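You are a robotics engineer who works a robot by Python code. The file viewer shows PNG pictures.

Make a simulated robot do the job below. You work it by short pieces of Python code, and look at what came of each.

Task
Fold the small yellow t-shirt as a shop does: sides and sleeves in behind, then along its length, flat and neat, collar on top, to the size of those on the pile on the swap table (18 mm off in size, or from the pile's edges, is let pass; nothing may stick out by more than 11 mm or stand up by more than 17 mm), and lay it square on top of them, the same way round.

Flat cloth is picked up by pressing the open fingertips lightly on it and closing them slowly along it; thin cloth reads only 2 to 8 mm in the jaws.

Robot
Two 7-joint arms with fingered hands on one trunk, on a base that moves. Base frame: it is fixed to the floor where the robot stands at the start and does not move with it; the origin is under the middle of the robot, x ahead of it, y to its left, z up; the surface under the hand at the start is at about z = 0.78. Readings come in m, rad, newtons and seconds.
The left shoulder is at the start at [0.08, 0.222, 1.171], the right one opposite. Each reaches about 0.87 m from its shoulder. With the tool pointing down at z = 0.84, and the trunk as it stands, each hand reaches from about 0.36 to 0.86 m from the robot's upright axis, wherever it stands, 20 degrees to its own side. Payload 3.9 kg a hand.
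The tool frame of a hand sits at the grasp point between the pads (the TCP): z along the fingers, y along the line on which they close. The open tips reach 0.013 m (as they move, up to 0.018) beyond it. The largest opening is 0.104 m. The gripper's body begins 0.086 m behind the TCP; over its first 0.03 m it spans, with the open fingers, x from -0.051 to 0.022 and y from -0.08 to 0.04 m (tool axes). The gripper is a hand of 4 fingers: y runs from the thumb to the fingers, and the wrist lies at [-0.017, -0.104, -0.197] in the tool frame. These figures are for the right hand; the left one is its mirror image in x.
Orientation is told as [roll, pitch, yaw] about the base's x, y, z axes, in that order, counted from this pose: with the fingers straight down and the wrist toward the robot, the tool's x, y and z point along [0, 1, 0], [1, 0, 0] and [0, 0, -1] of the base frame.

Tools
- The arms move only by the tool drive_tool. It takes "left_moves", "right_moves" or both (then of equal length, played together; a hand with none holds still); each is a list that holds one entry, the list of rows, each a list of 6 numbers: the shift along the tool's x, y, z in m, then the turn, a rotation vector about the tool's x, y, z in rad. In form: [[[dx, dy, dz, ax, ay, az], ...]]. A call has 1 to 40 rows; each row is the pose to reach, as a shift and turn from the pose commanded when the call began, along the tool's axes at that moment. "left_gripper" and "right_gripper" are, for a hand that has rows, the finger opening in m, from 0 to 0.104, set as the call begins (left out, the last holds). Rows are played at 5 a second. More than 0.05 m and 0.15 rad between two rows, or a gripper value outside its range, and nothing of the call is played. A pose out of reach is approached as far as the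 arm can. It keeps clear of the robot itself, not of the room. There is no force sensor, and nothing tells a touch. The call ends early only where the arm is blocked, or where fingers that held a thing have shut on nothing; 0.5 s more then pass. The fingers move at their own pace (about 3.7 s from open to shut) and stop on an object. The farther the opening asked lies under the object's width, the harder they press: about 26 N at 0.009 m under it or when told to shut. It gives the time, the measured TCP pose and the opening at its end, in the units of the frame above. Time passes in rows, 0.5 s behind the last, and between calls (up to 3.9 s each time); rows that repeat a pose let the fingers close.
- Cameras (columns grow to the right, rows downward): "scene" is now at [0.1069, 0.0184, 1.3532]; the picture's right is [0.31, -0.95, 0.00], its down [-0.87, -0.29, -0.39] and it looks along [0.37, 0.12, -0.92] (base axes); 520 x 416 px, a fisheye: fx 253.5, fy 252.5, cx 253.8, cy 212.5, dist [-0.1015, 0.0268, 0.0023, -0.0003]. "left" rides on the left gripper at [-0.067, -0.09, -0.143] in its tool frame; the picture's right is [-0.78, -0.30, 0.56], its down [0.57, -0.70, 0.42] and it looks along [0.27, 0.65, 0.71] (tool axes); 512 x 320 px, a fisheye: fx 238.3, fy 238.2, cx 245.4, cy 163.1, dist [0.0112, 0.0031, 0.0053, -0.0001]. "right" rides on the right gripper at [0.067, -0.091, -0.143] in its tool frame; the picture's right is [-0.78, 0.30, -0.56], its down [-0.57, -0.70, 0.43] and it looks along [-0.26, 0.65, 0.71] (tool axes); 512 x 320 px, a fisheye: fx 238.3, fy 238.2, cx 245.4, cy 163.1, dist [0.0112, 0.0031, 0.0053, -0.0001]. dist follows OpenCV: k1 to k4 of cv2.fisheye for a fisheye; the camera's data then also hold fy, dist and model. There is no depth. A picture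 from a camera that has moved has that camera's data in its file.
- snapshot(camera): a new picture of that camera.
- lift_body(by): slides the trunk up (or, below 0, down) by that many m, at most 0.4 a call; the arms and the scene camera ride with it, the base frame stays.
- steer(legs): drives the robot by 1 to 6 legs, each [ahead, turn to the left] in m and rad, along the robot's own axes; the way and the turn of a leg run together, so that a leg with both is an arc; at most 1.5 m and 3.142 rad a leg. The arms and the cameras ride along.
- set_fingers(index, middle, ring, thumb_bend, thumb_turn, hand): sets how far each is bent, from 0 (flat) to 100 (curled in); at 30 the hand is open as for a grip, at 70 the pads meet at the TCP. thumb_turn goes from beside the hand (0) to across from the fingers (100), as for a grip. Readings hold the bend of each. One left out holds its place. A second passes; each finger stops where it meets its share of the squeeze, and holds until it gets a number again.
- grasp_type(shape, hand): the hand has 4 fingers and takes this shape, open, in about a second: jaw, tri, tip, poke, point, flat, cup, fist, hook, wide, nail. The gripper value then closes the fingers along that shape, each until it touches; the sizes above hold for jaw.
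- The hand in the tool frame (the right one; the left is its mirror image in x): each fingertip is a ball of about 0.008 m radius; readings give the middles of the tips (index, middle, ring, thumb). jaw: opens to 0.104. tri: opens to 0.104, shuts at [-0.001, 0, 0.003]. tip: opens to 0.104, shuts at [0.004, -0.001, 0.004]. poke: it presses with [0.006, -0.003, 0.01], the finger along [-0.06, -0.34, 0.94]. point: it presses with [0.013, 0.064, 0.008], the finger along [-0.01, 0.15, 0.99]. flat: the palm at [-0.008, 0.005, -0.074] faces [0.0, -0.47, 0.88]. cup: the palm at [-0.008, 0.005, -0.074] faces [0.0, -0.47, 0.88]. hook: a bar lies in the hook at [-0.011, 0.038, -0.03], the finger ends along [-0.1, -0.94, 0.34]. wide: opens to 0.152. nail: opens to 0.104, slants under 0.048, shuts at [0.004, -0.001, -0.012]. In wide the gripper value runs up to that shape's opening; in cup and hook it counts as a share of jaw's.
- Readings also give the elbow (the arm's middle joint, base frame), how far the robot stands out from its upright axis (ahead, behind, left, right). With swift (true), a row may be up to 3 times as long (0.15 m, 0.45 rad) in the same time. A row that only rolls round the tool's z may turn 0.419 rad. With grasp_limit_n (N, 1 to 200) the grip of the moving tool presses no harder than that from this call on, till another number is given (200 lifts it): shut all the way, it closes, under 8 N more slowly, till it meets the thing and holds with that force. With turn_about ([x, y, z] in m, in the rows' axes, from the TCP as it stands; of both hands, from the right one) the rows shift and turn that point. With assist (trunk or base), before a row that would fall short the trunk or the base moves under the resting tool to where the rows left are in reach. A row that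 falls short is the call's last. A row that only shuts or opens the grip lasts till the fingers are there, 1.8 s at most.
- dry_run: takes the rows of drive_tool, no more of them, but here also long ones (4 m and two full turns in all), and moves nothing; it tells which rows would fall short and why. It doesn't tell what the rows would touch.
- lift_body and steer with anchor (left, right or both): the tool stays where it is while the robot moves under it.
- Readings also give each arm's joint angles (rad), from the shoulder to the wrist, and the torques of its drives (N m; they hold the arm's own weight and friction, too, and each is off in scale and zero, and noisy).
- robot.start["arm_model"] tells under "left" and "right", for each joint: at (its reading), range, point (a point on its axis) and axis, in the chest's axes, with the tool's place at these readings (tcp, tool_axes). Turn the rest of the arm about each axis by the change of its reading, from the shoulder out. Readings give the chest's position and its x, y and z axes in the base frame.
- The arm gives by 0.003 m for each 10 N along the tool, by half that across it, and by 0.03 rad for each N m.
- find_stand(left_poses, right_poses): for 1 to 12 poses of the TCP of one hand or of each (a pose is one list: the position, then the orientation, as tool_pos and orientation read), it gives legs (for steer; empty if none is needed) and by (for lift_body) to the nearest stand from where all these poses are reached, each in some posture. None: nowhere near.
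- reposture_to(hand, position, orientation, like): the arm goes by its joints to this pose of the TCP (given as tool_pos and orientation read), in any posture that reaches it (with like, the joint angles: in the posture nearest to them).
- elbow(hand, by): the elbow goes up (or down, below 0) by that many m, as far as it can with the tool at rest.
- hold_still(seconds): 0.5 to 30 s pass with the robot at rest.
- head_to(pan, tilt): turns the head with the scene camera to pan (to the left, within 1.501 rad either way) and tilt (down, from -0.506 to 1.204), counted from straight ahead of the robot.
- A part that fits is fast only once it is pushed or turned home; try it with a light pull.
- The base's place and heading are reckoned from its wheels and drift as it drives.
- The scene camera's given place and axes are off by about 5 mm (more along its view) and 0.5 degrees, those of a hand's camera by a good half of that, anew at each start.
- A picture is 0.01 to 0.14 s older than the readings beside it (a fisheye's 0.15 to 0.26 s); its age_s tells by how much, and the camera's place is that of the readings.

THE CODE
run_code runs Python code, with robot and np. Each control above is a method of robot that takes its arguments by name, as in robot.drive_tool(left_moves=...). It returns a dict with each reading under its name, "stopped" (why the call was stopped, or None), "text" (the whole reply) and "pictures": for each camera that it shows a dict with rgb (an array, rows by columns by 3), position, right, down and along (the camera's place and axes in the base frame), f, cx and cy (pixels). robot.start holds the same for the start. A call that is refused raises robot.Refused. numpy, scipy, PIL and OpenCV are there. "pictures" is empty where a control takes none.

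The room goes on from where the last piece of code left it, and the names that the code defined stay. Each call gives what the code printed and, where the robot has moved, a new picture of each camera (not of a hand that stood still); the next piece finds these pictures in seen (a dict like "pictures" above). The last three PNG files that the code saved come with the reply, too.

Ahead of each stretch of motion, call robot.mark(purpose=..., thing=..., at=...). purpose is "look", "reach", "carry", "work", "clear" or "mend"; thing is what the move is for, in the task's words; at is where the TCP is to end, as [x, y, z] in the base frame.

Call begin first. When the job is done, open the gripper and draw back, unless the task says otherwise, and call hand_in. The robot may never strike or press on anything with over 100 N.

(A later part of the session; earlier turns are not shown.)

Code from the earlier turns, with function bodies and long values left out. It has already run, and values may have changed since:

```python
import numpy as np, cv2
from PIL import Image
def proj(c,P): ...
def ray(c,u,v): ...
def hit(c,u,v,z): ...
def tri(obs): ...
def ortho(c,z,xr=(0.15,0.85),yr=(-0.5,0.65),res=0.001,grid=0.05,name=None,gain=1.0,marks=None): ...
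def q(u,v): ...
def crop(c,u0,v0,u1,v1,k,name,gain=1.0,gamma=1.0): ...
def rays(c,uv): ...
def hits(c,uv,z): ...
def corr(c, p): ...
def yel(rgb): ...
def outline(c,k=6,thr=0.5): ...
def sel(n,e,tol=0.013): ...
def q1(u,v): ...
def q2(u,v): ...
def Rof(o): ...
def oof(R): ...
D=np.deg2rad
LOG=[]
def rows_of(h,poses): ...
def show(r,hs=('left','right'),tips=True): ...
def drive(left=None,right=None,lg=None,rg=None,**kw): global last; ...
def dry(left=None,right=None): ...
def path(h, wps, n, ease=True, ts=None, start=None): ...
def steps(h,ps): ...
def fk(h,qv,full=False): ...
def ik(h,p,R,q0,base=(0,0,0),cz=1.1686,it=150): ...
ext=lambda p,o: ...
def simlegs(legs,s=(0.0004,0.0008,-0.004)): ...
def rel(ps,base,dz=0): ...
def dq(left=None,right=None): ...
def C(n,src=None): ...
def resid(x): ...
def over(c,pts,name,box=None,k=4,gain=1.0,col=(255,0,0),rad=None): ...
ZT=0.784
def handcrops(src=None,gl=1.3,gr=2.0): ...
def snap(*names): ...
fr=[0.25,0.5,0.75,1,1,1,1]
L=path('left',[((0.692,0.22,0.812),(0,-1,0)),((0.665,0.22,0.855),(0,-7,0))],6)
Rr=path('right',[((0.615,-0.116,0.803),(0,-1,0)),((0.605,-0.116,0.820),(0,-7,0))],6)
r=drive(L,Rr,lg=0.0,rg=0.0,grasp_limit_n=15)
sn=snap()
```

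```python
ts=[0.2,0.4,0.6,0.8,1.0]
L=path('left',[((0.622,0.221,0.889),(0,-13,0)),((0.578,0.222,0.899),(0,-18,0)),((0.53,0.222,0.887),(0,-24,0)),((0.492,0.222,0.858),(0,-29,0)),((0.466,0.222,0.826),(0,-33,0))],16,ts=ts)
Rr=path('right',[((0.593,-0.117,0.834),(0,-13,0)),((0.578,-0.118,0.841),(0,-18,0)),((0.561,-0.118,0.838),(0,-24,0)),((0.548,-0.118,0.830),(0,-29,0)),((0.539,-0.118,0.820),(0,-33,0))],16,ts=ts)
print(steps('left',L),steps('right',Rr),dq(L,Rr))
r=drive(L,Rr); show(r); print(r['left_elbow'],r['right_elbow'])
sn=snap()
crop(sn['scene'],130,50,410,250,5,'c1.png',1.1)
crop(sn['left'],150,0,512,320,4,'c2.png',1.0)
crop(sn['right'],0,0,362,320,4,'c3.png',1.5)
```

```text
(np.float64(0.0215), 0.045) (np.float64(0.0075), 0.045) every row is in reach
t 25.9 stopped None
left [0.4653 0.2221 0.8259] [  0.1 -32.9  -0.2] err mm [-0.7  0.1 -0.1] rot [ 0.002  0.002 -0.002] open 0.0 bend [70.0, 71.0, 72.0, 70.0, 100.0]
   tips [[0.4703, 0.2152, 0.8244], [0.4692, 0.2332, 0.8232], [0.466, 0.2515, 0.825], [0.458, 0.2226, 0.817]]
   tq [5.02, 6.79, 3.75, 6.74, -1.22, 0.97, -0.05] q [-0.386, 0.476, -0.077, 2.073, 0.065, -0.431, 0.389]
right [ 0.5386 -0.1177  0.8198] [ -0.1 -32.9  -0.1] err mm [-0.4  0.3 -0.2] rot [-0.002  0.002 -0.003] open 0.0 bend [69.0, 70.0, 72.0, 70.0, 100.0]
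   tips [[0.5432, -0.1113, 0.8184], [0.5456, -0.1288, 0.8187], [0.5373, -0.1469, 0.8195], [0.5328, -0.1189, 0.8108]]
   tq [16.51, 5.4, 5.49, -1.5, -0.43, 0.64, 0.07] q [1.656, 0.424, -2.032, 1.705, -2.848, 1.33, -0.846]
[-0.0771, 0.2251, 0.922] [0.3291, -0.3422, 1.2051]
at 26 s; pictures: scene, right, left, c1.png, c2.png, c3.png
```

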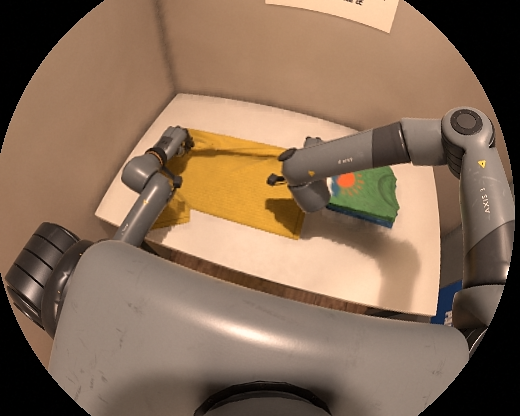

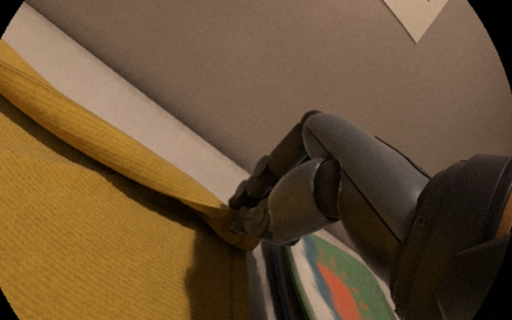

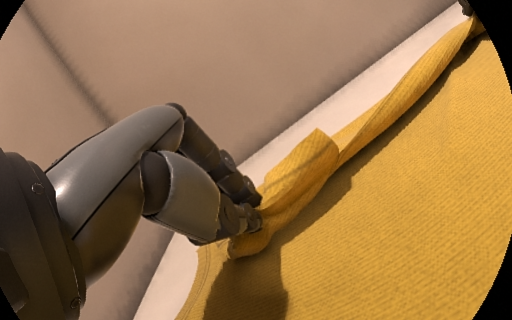

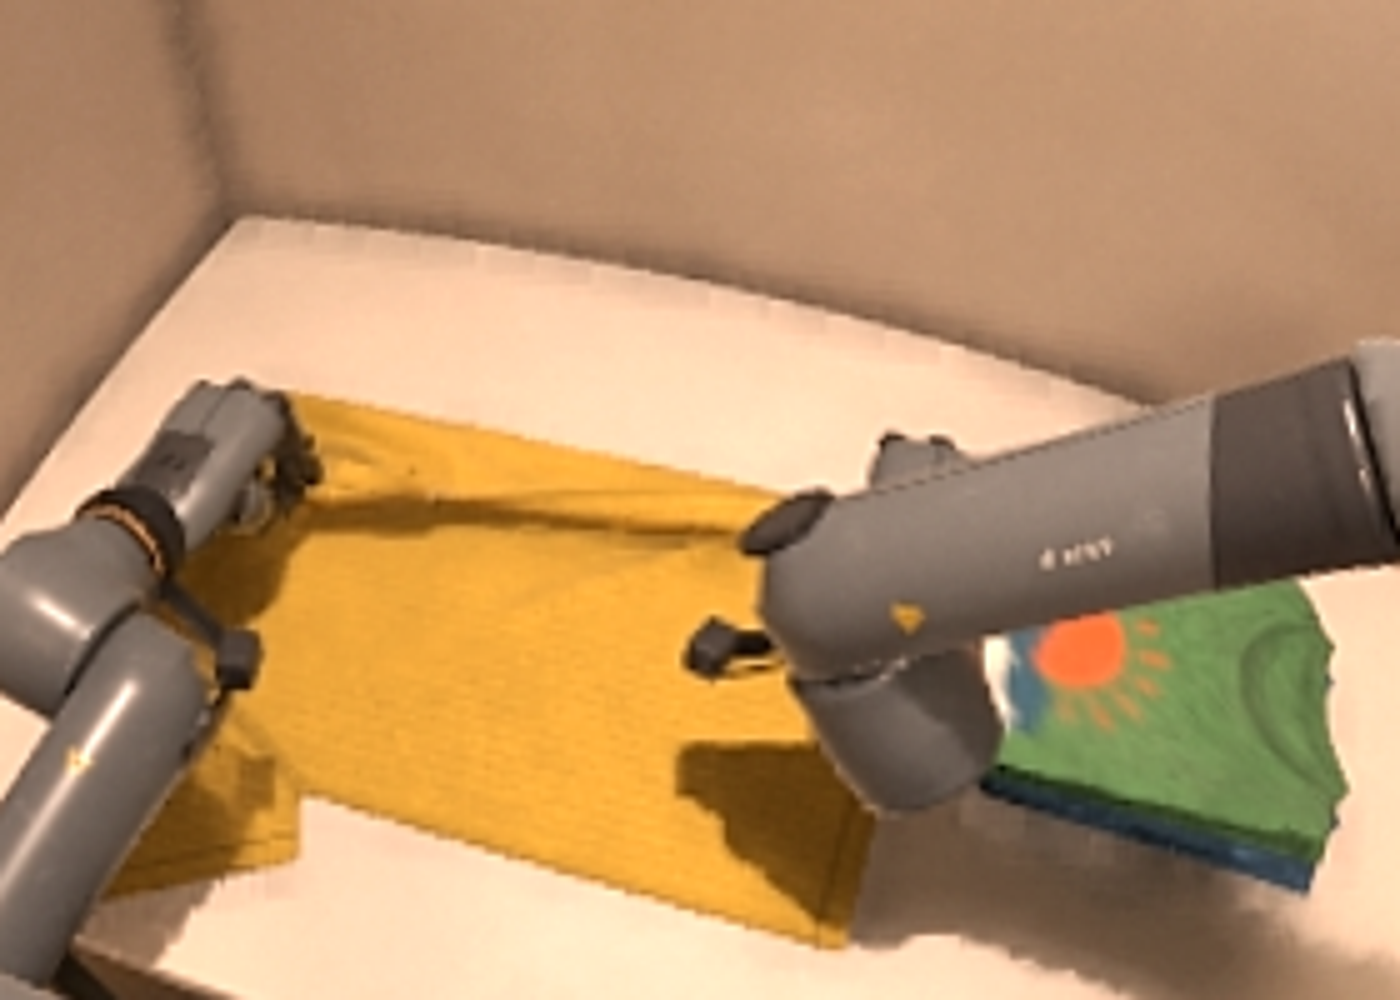

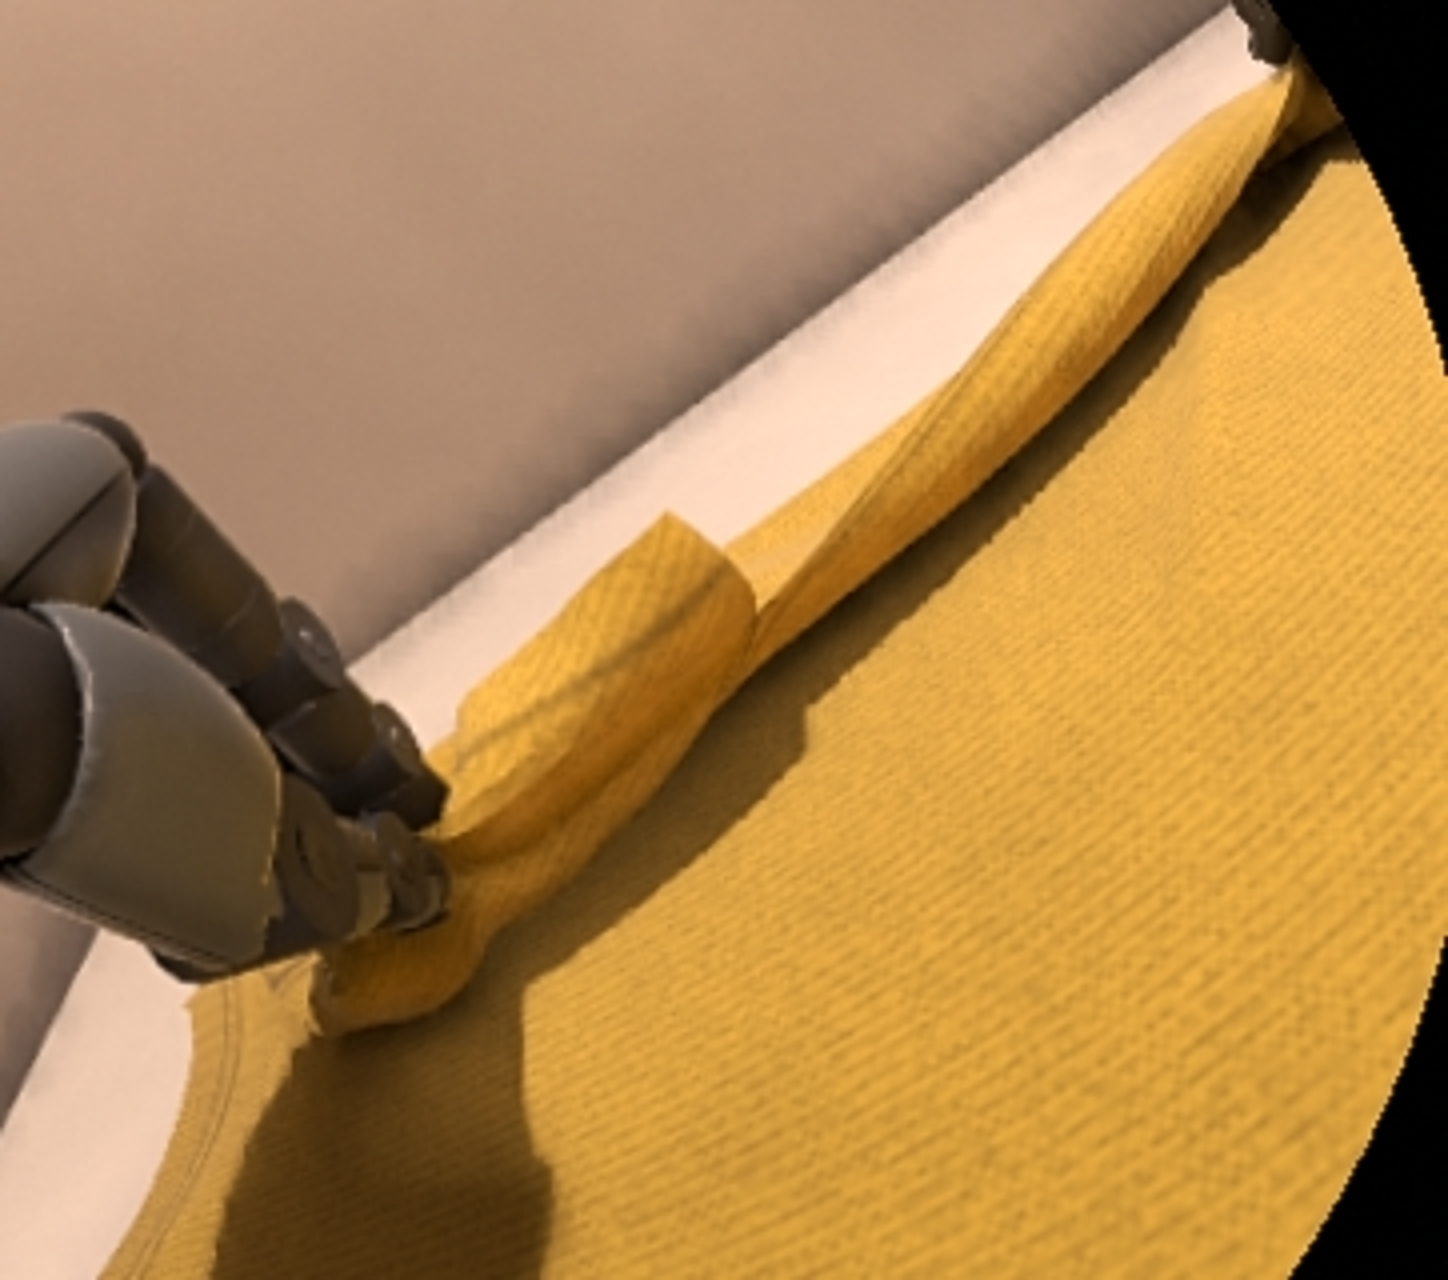

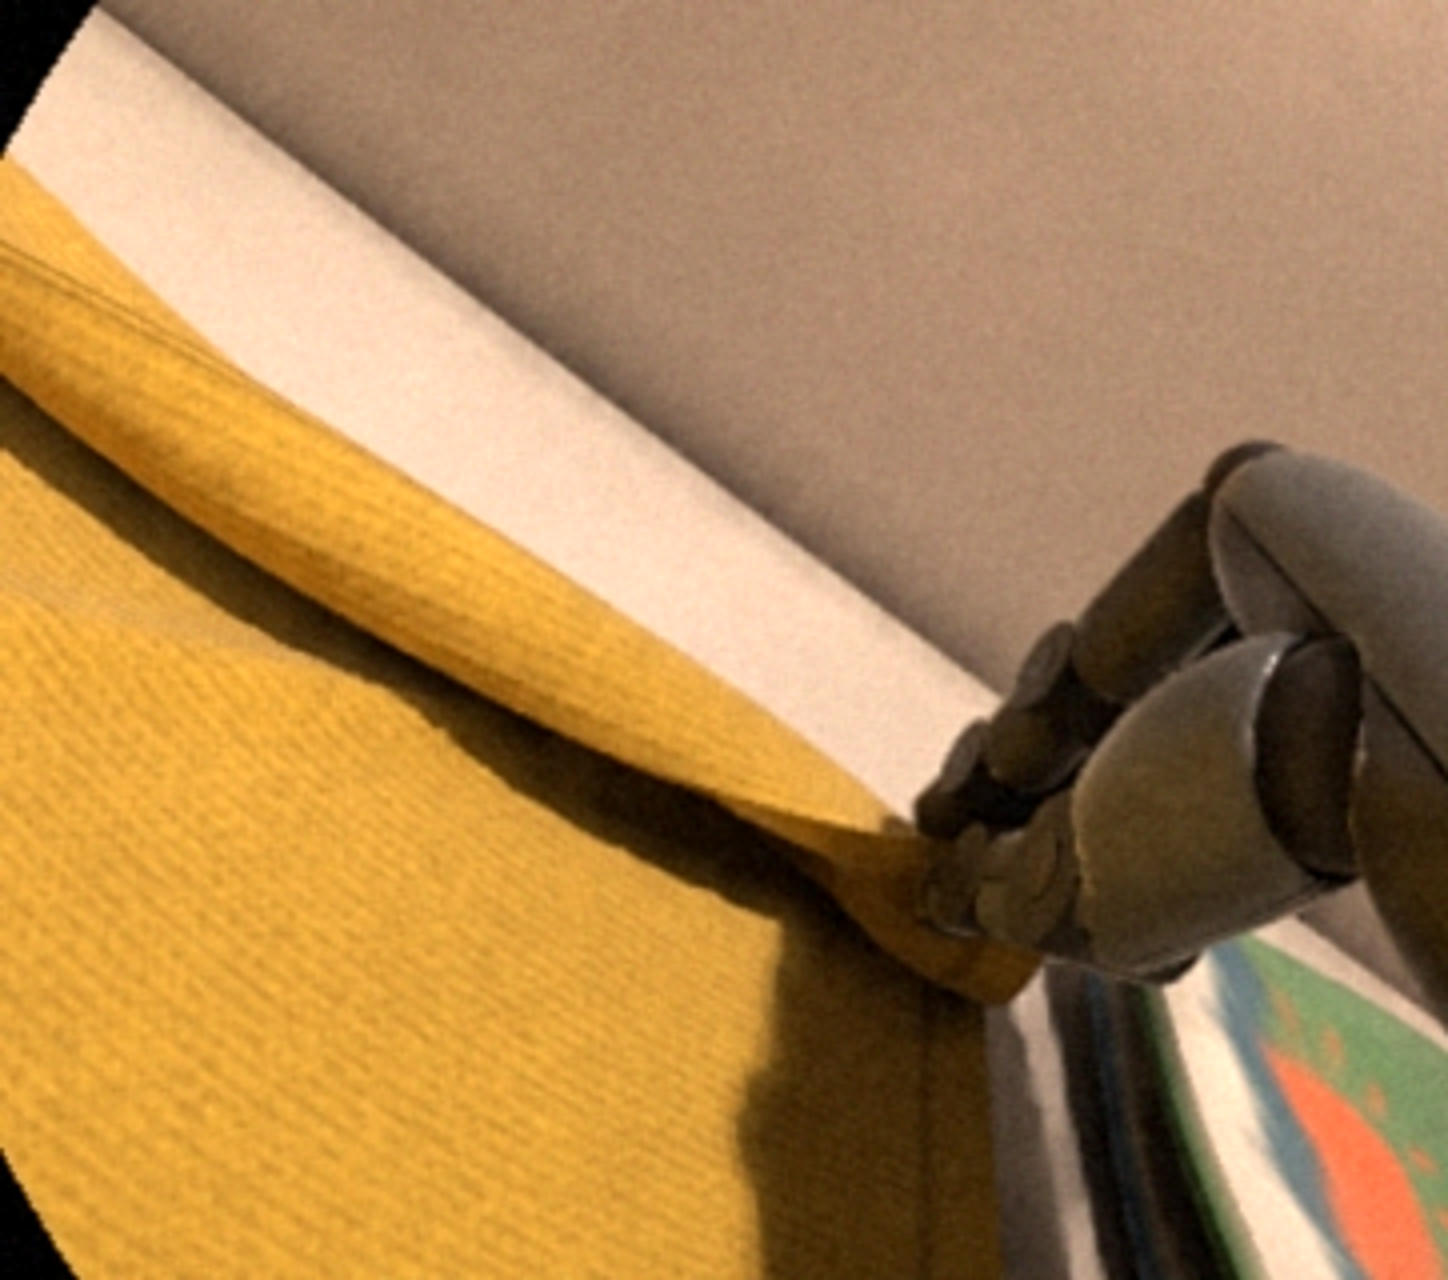

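```python
ortho(C('scene',sn),0.79,name='o_s.png',xr=(0.15,0.70),yr=(-0.25,0.42),res=0.0005,gain=1.1);
cl,cs_,cr=C('left',sn),C('scene',sn),C('right',sn)
def qs(u,v): return (130+(u+.5)/5-.5,50+(v+.5)/5-.5)
def ql(u,v): return (150+(u+.5)/4-.5,(v+.5)/4-.5)
def qr(u,v): return ((u+.5)/4-.5,(v+.5)/4-.5)
print('cuff corner',tri([(cs_,*qs(412,472)),(cl,*ql(668,513))]))
print('armpit',tri([(cs_,*qs(430,500)),(cl,*ql(757,625))]))
```

```text
cuff corner (array([0.47748612, 0.14583539, 0.84311705]), [array([0.4, 0.5]), array([-2.6, -0.1])])
armpit (array([0.48596597, 0.14271658, 0.8106234 ]), [array([0.3, 0.4]), array([-1.7, -0.3])])
at 26 s; pictures: o_s.png
```

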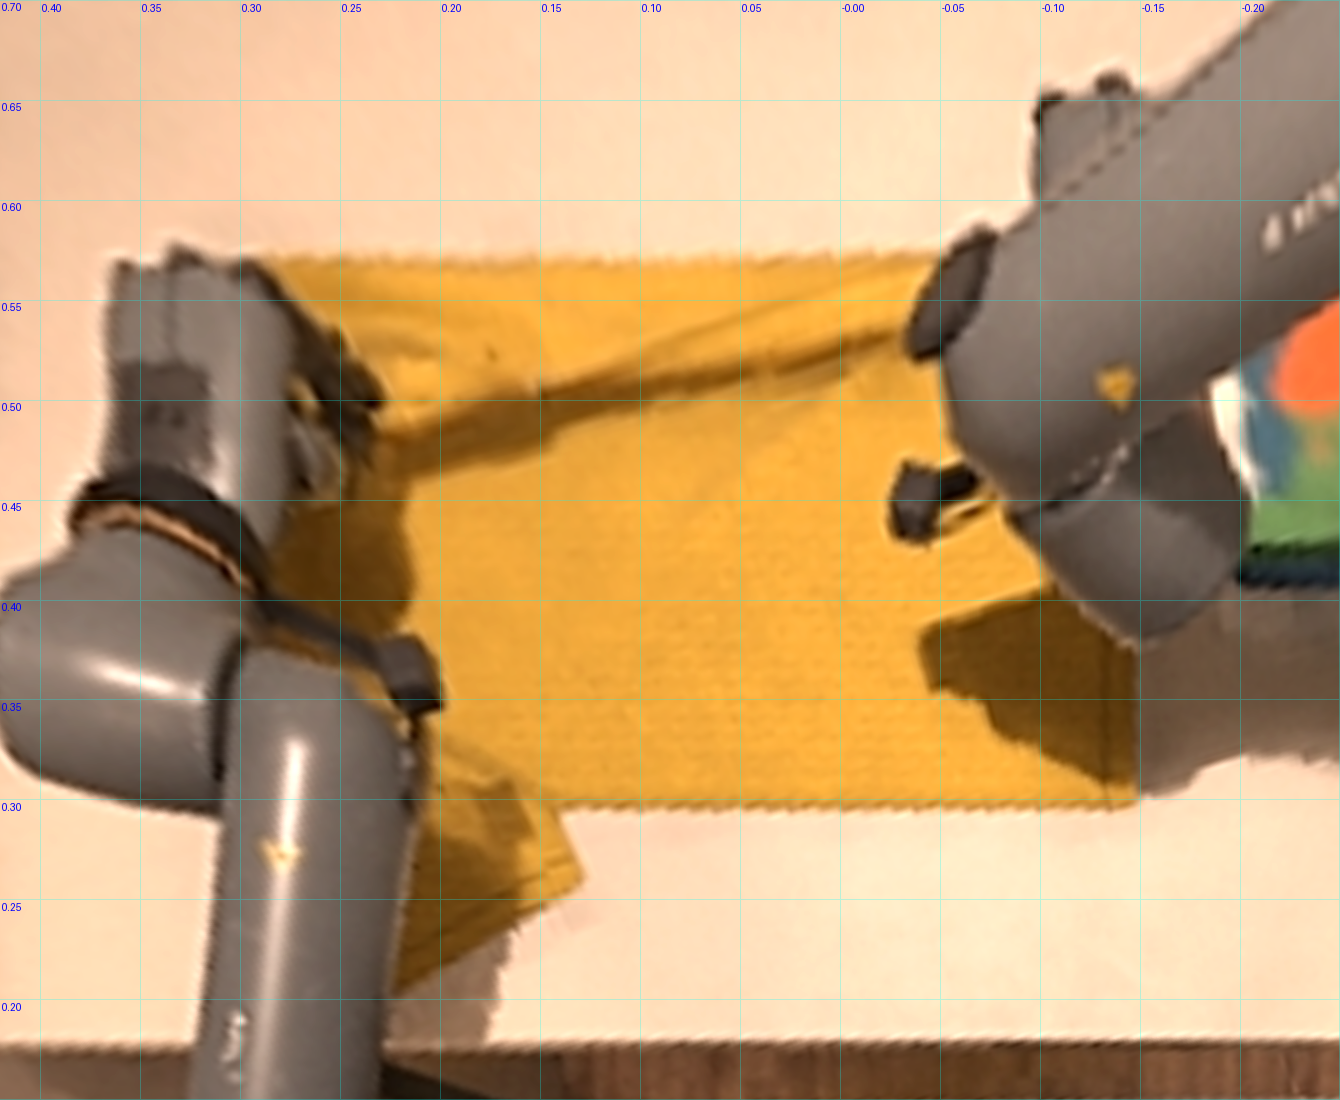

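```python
robot.mark(purpose='clear',thing='let go of the far side and sleeve',at=[0.44,0.222,0.826])
L=path('left',[((0.445,0.222,0.824),(0,-27,0))],5,ease=False)
Rr=path('right',[((0.518,-0.118,0.820),(0,-27,0))],5,ease=False)
r=drive(L,Rr,lg=0.04,rg=0.04); show(r)
sn=snap()
crop(sn['scene'],130,50,410,250,5,'c1.png',1.1)
crop(sn['left'],150,0,512,320,4,'c2.png',1.0)
crop(sn['right'],0,0,362,320,4,'c3.png',1.5)
```

```text
t 27.7 stopped None
left [0.4447 0.2222 0.8239] [  0.  -27.1  -0.1] err mm [-0.3  0.2 -0.1] rot [-0.    -0.002 -0.002] open 0.0402 bend [55.0, 55.0, 55.0, 55.0, 100.0]
   tips [[0.471, 0.2132, 0.833], [0.4717, 0.2335, 0.8338], [0.4699, 0.2539, 0.837], [0.4203, 0.2221, 0.8078]]
   tq [5.12, 6.96, 3.7, 6.55, -1.25, 1.0, -0.05] q [-0.421, 0.548, -0.079, 2.147, 0.119, -0.553, 0.412]
right [ 0.5176 -0.1183  0.8199] [  0.1 -26.9   0. ] err mm [-0.4 -0.3 -0.1] rot [0.002 0.001 0.001] open 0.0396 bend [54.0, 55.0, 55.0, 54.0, 100.0]
   tips [[0.5442, -0.1093, 0.8291], [0.5442, -0.1297, 0.8287], [0.5423, -0.1508, 0.8311], [0.4934, -0.118, 0.8046]]
   tq [16.68, 6.11, 5.28, -1.31, -0.59, 0.7, 0.23] q [1.733, 0.436, -2.054, 1.759, -2.717, 1.258, -0.843]
at 28 s; pictures: scene, right, left, c1.png, c2.png, c3.png
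```

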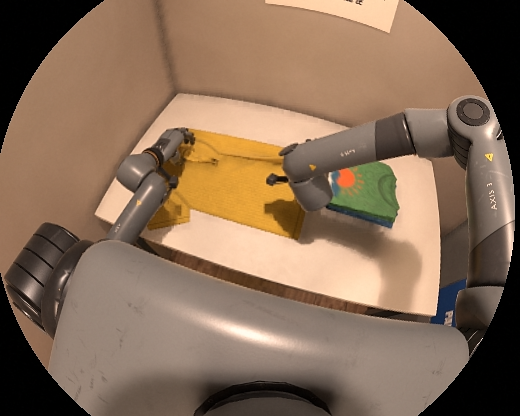

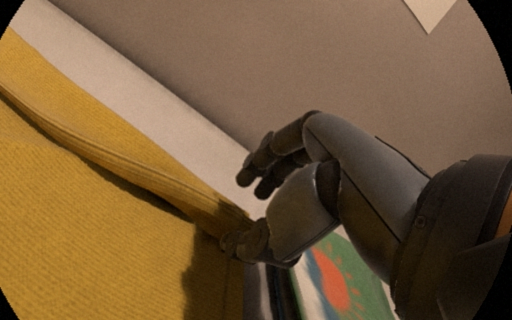

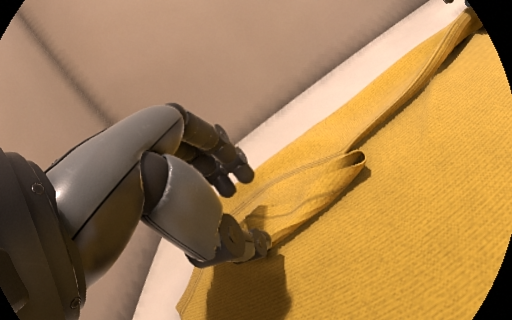

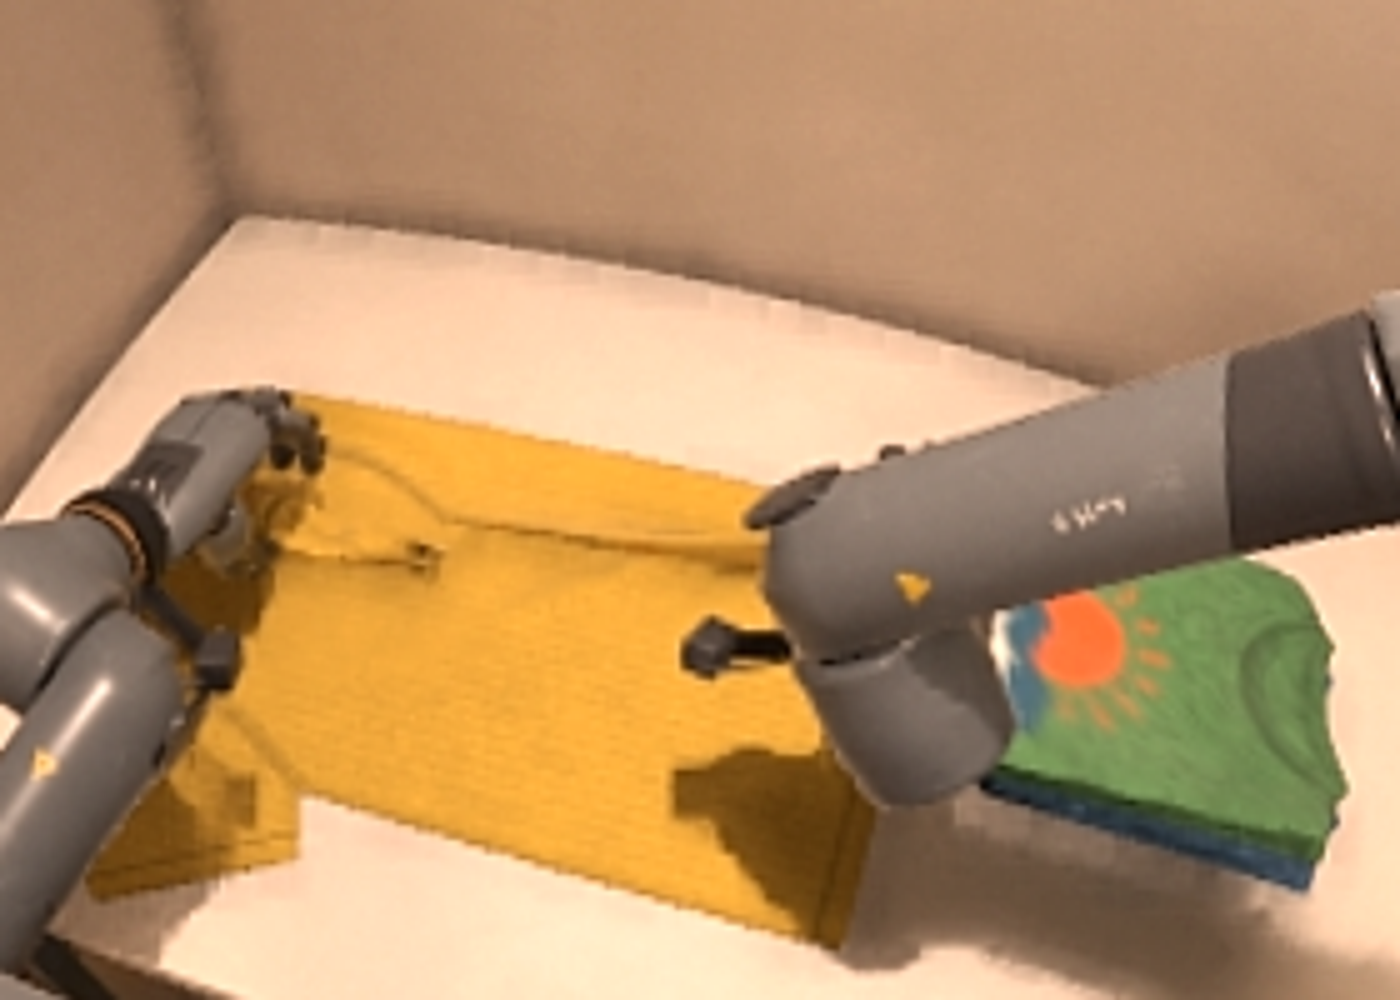

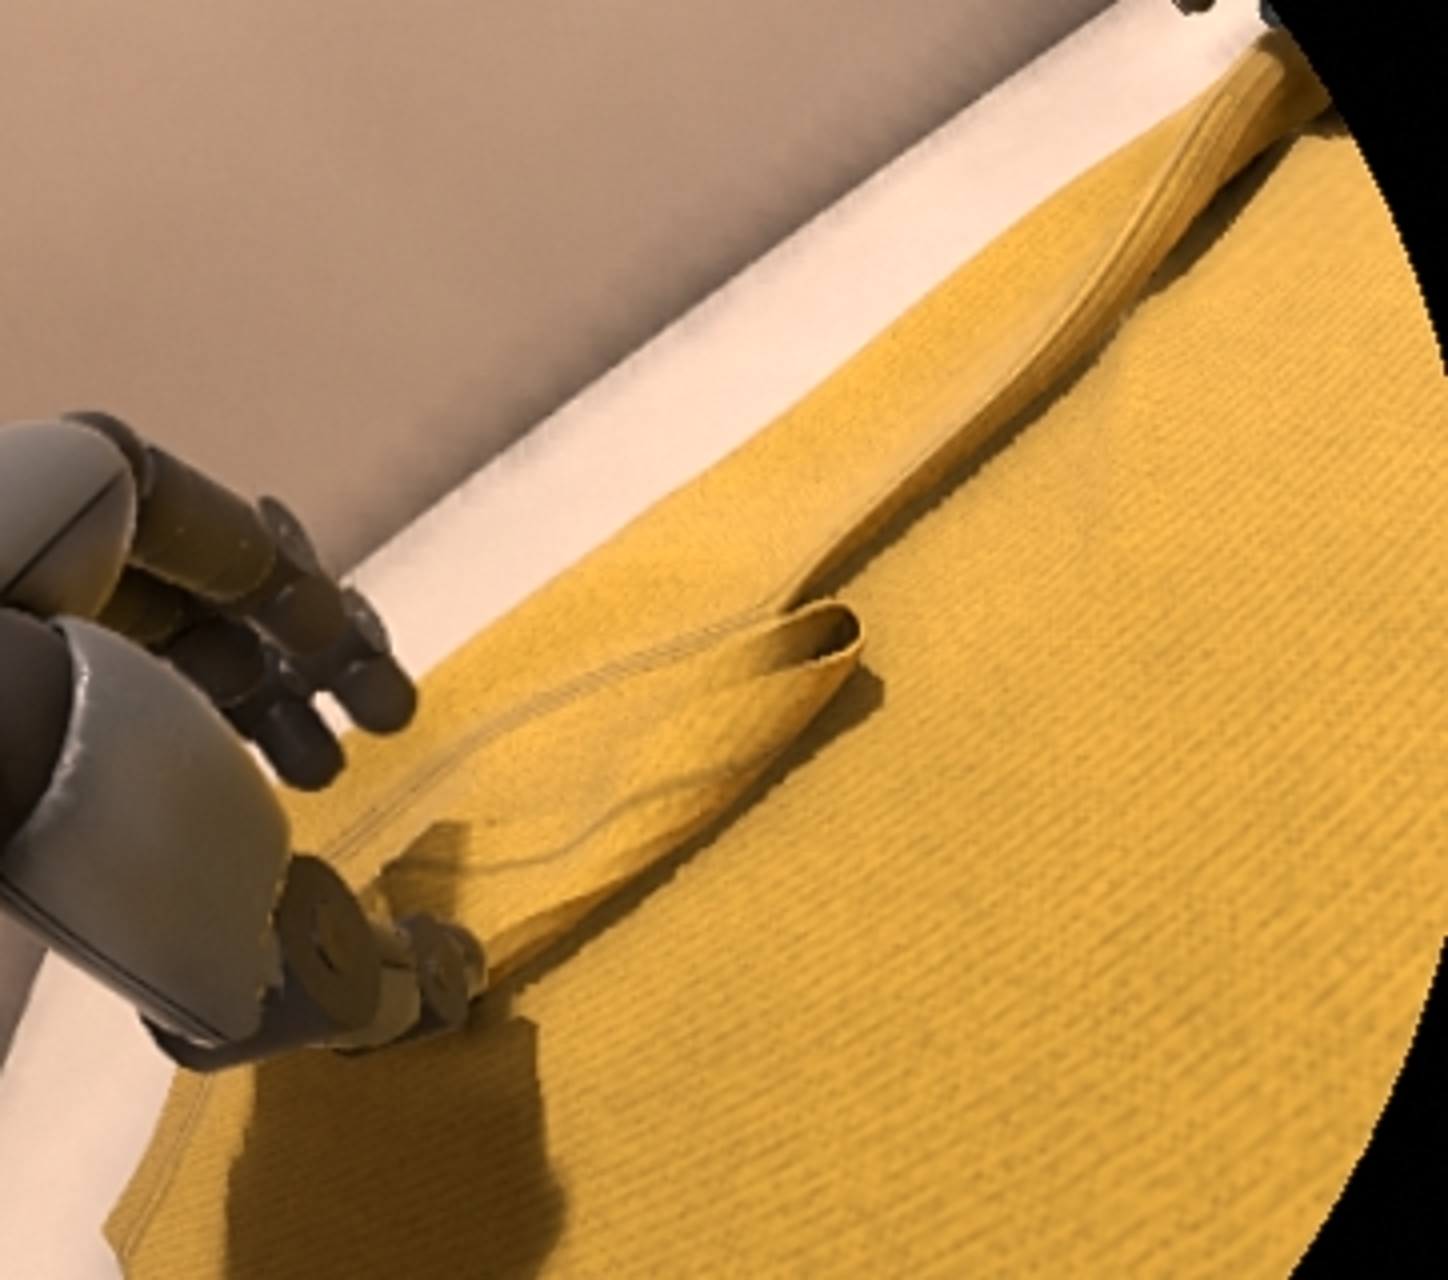

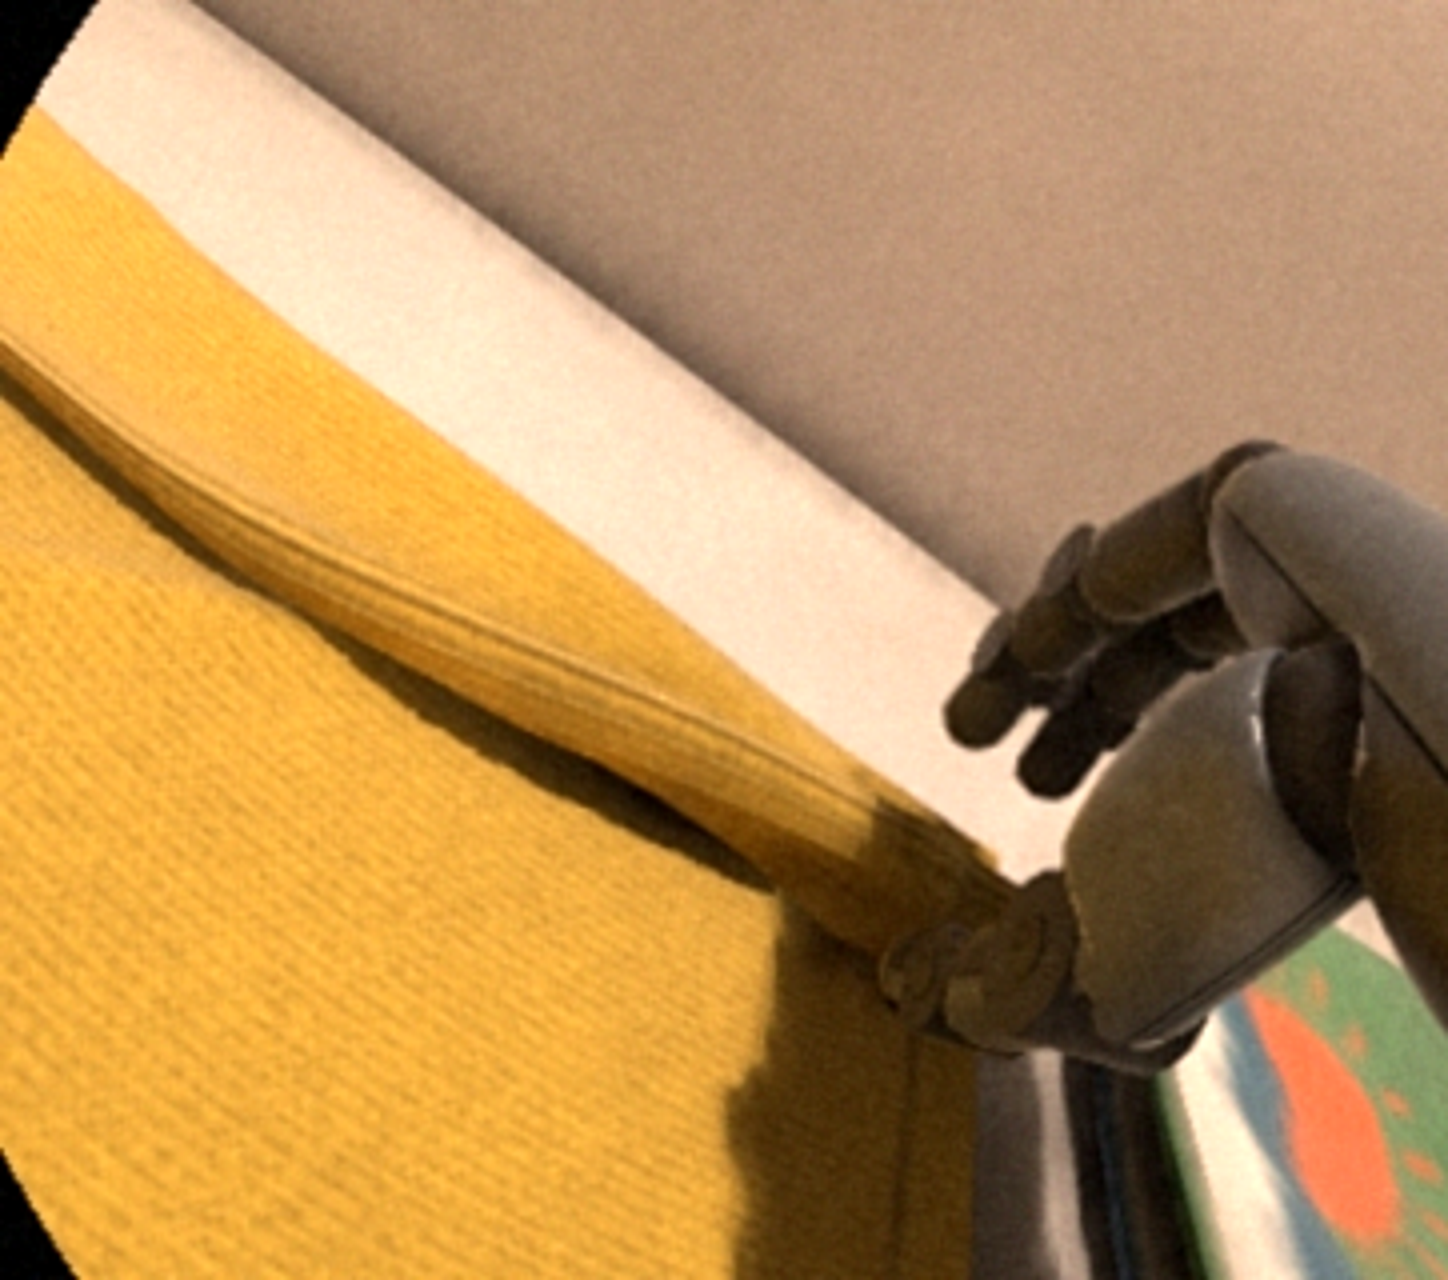

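```python
cl,cs_,cr=C('left',sn),C('scene',sn),C('right',sn)
kw=dict(xr=(0.38,0.62),yr=(-0.2,0.36),res=0.0004,grid=0.02)
ortho(cs_,0.79,name='o_s.png',gain=1.0,**kw);ortho(cl,0.79,name='o_l.png',gain=1.0,**kw);ortho(cr,0.79,name='o_r.png',gain=1.6,**kw);
```

```text
at 28 s; pictures: o_s.png, o_l.png, o_r.png
```

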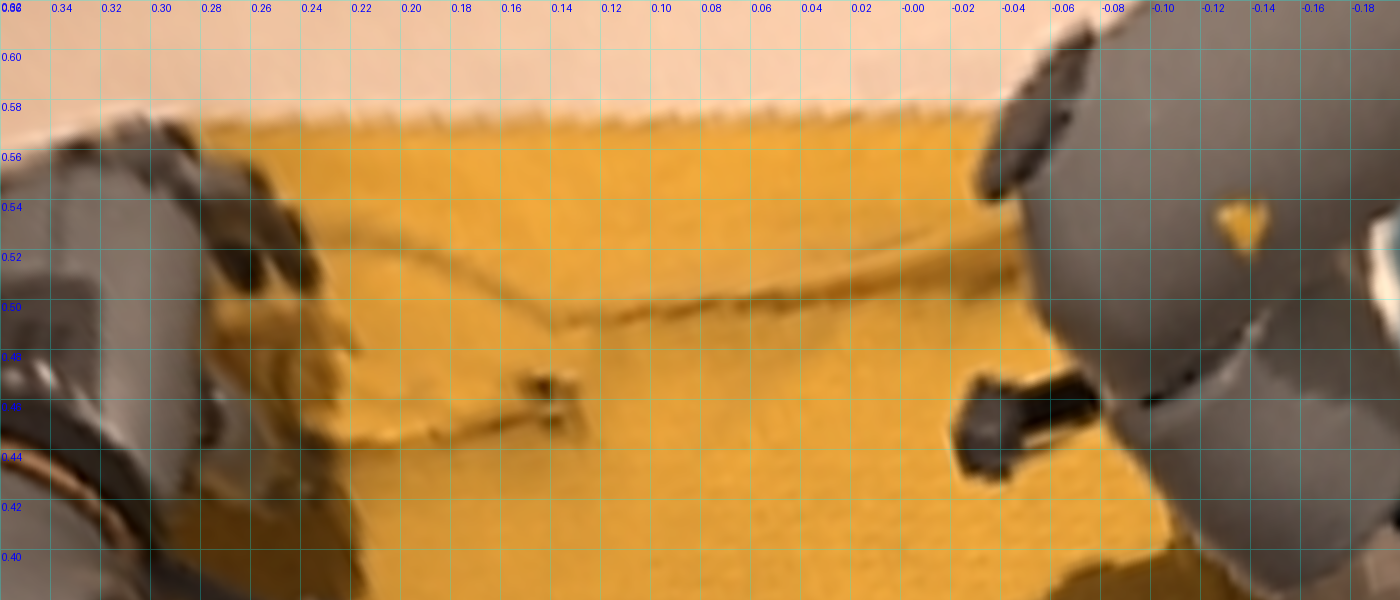

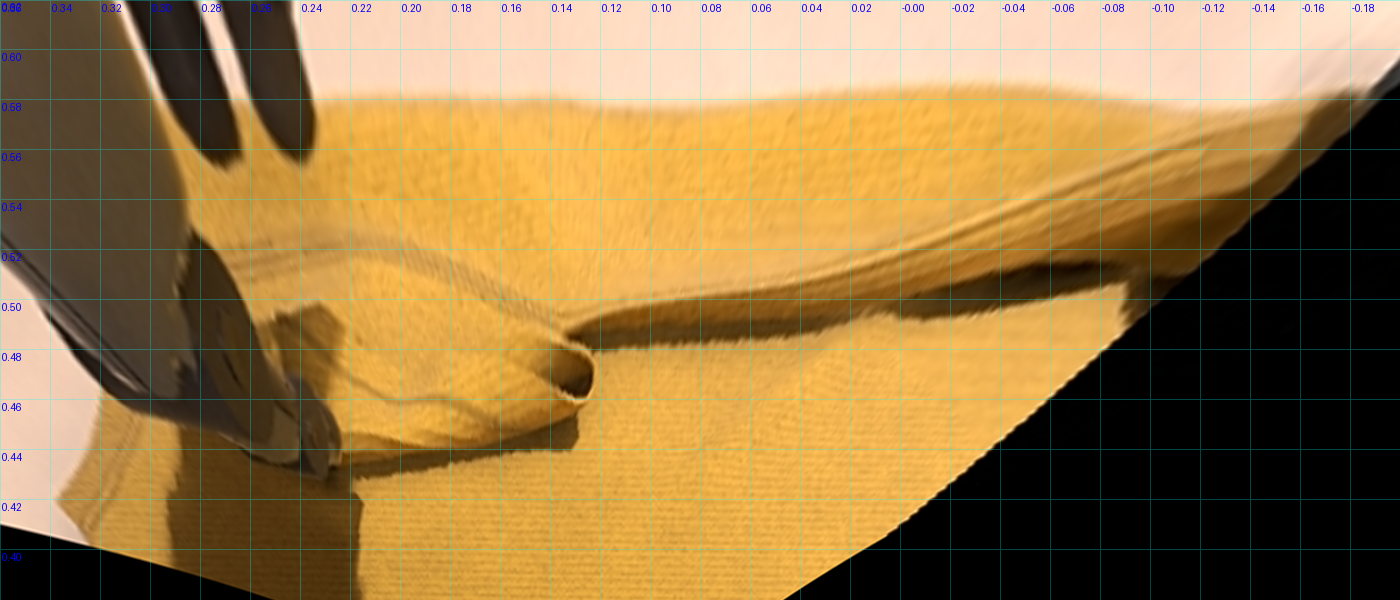

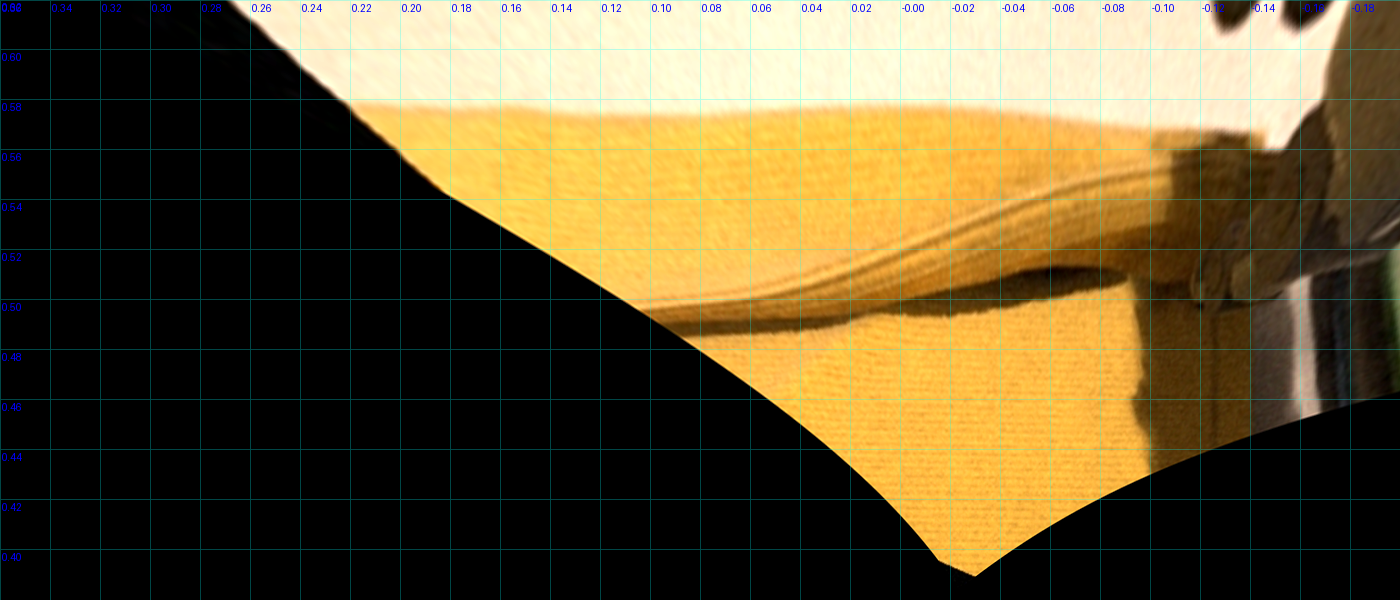

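```python
def cropc(c,u0,v0,u1,v1,k,name,lo=1,hi=99.5):
    a=c['rgb'][v0:v1,u0:u1].astype(float)
    g=a[...,0]*0.5+a[...,1]*0.5; l,h=np.percentile(g,[lo,hi])
    a=np.clip((a-l*0.8)/(h*1.15-l*0.8),0,1)
    Image.fromarray((a*255).astype(np.uint8)).resize(((u1-u0)*k,(v1-v0)*k),Image.LANCZOS).save(name)
cropc(sn['left'],230,130,390,260,9,'c1.png')
cropc(LOG[-2]['pictures']['left'],210,110,370,270,8,'c2.png')
cropc(sn['right'],110,130,290,280,8,'c3.png')
```

```text
Traceback (most recent call last):
  File "code24", line 8, in <module>
    cropc(LOG[-2]['pictures']['left'],210,110,370,270,8,'c2.png')
          ~~~~~~~~~~~~~~~~~~~^^^^^^^^
KeyError: 'left'
at 28 s; pictures: c1.png
```

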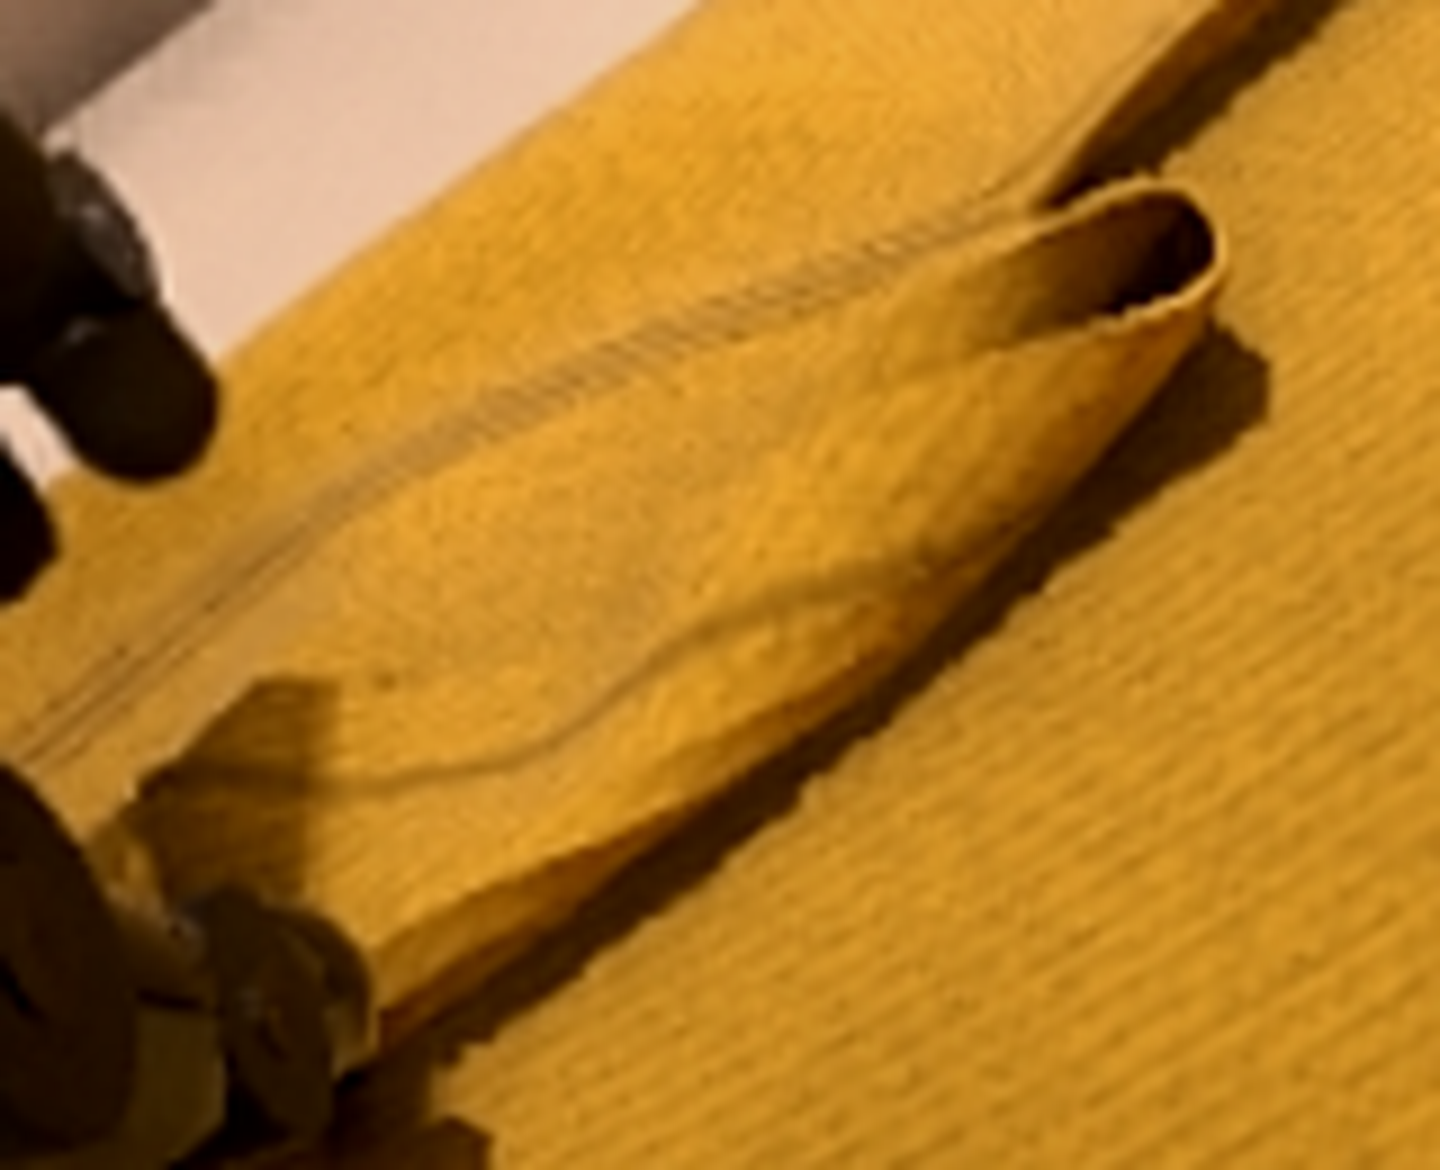

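```python
def tipw(p,o,off):  # TCP waypoint for a wanted place of a point of the hand
    return (np.array(p)-Rof(D(o))@np.array(off),o)
F=(0,0.038,0.004)
robot.mark(purpose='work',thing='smooth the turned-back cuff and side edge of the yellow t-shirt',at=[0.36,0.215,0.80])
ts=[0.35,0.7,1.0]
L=path('left',[tipw((0.508,0.217,0.822),(0,-5,0),F),tipw((0.512,0.215,0.796),(0,10,0),F),tipw((0.475,0.215,0.793),(0,10,0),F)],14,ts=ts,ease=False)
Rr=path('right',[tipw((0.563,-0.110,0.824),(0,-5,0),F),tipw((0.564,-0.105,0.799),(0,10,0),F),tipw((0.535,-0.105,0.796),(0,10,0),F)],14,ts=ts,ease=False)
print(steps('left',L),steps('right',Rr),dq(L,Rr))
r=drive(L,Rr,lg=0.06,rg=0.06); show(r); print(r['left_elbow'],r['right_elbow'])
HIST=[]
def look(gs=1.1):
    global sn
    sn=snap(); HIST.append(sn)
    crop(sn['scene'],130,50,410,250,5,'c1.png',gs)
    crop(sn['left'],150,20,512,320,4,'c2.png',1.0)
    crop(sn['right'],0,20,362,320,4,'c3.png',1.5)
look()
```

```text
(np.float64(0.0131), 0.089) (np.float64(0.0101), 0.089) every row is in reach
t 31.1 stopped None
left [0.4382 0.2154 0.804 ] [-0.2  9.8 -0.1] err mm [-0.1  0.4  0.5] rot [-0.004 -0.004 -0.   ] open 0.059 bend [47.0, 47.0, 47.0, 47.0, 100.0]
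   tips [[0.4747, 0.2052, 0.7943], [0.4745, 0.2264, 0.7936], [0.4756, 0.2479, 0.7968], [0.3998, 0.2151, 0.8075]]
   tq [9.33, 9.56, 5.79, 5.48, -1.32, 0.53, -0.07] q [-0.035, 0.808, -0.182, 2.053, 0.595, -1.316, 0.454]
right [ 0.4981 -0.1056  0.8063] [-0.1  9.8  0.1] err mm [-0.2 -0.6 -0.2] rot [-0.002 -0.004  0.002] open 0.0596 bend [47.0, 47.0, 47.0, 48.0, 100.0]
   tips [[0.5347, -0.0958, 0.7966], [0.5342, -0.1169, 0.7963], [0.5359, -0.138, 0.7983], [0.4585, -0.1054, 0.81]]
   tq [17.61, 5.33, 6.95, -2.68, 0.41, -0.07, 0.06] q [1.7, 0.548, -1.951, 1.447, -1.827, 0.833, -1.686]
[0.029, 0.3051, 0.964] [0.325, -0.371, 1.229]
at 31 s; pictures: scene, right, left, c1.png, c2.png, c3.png
```

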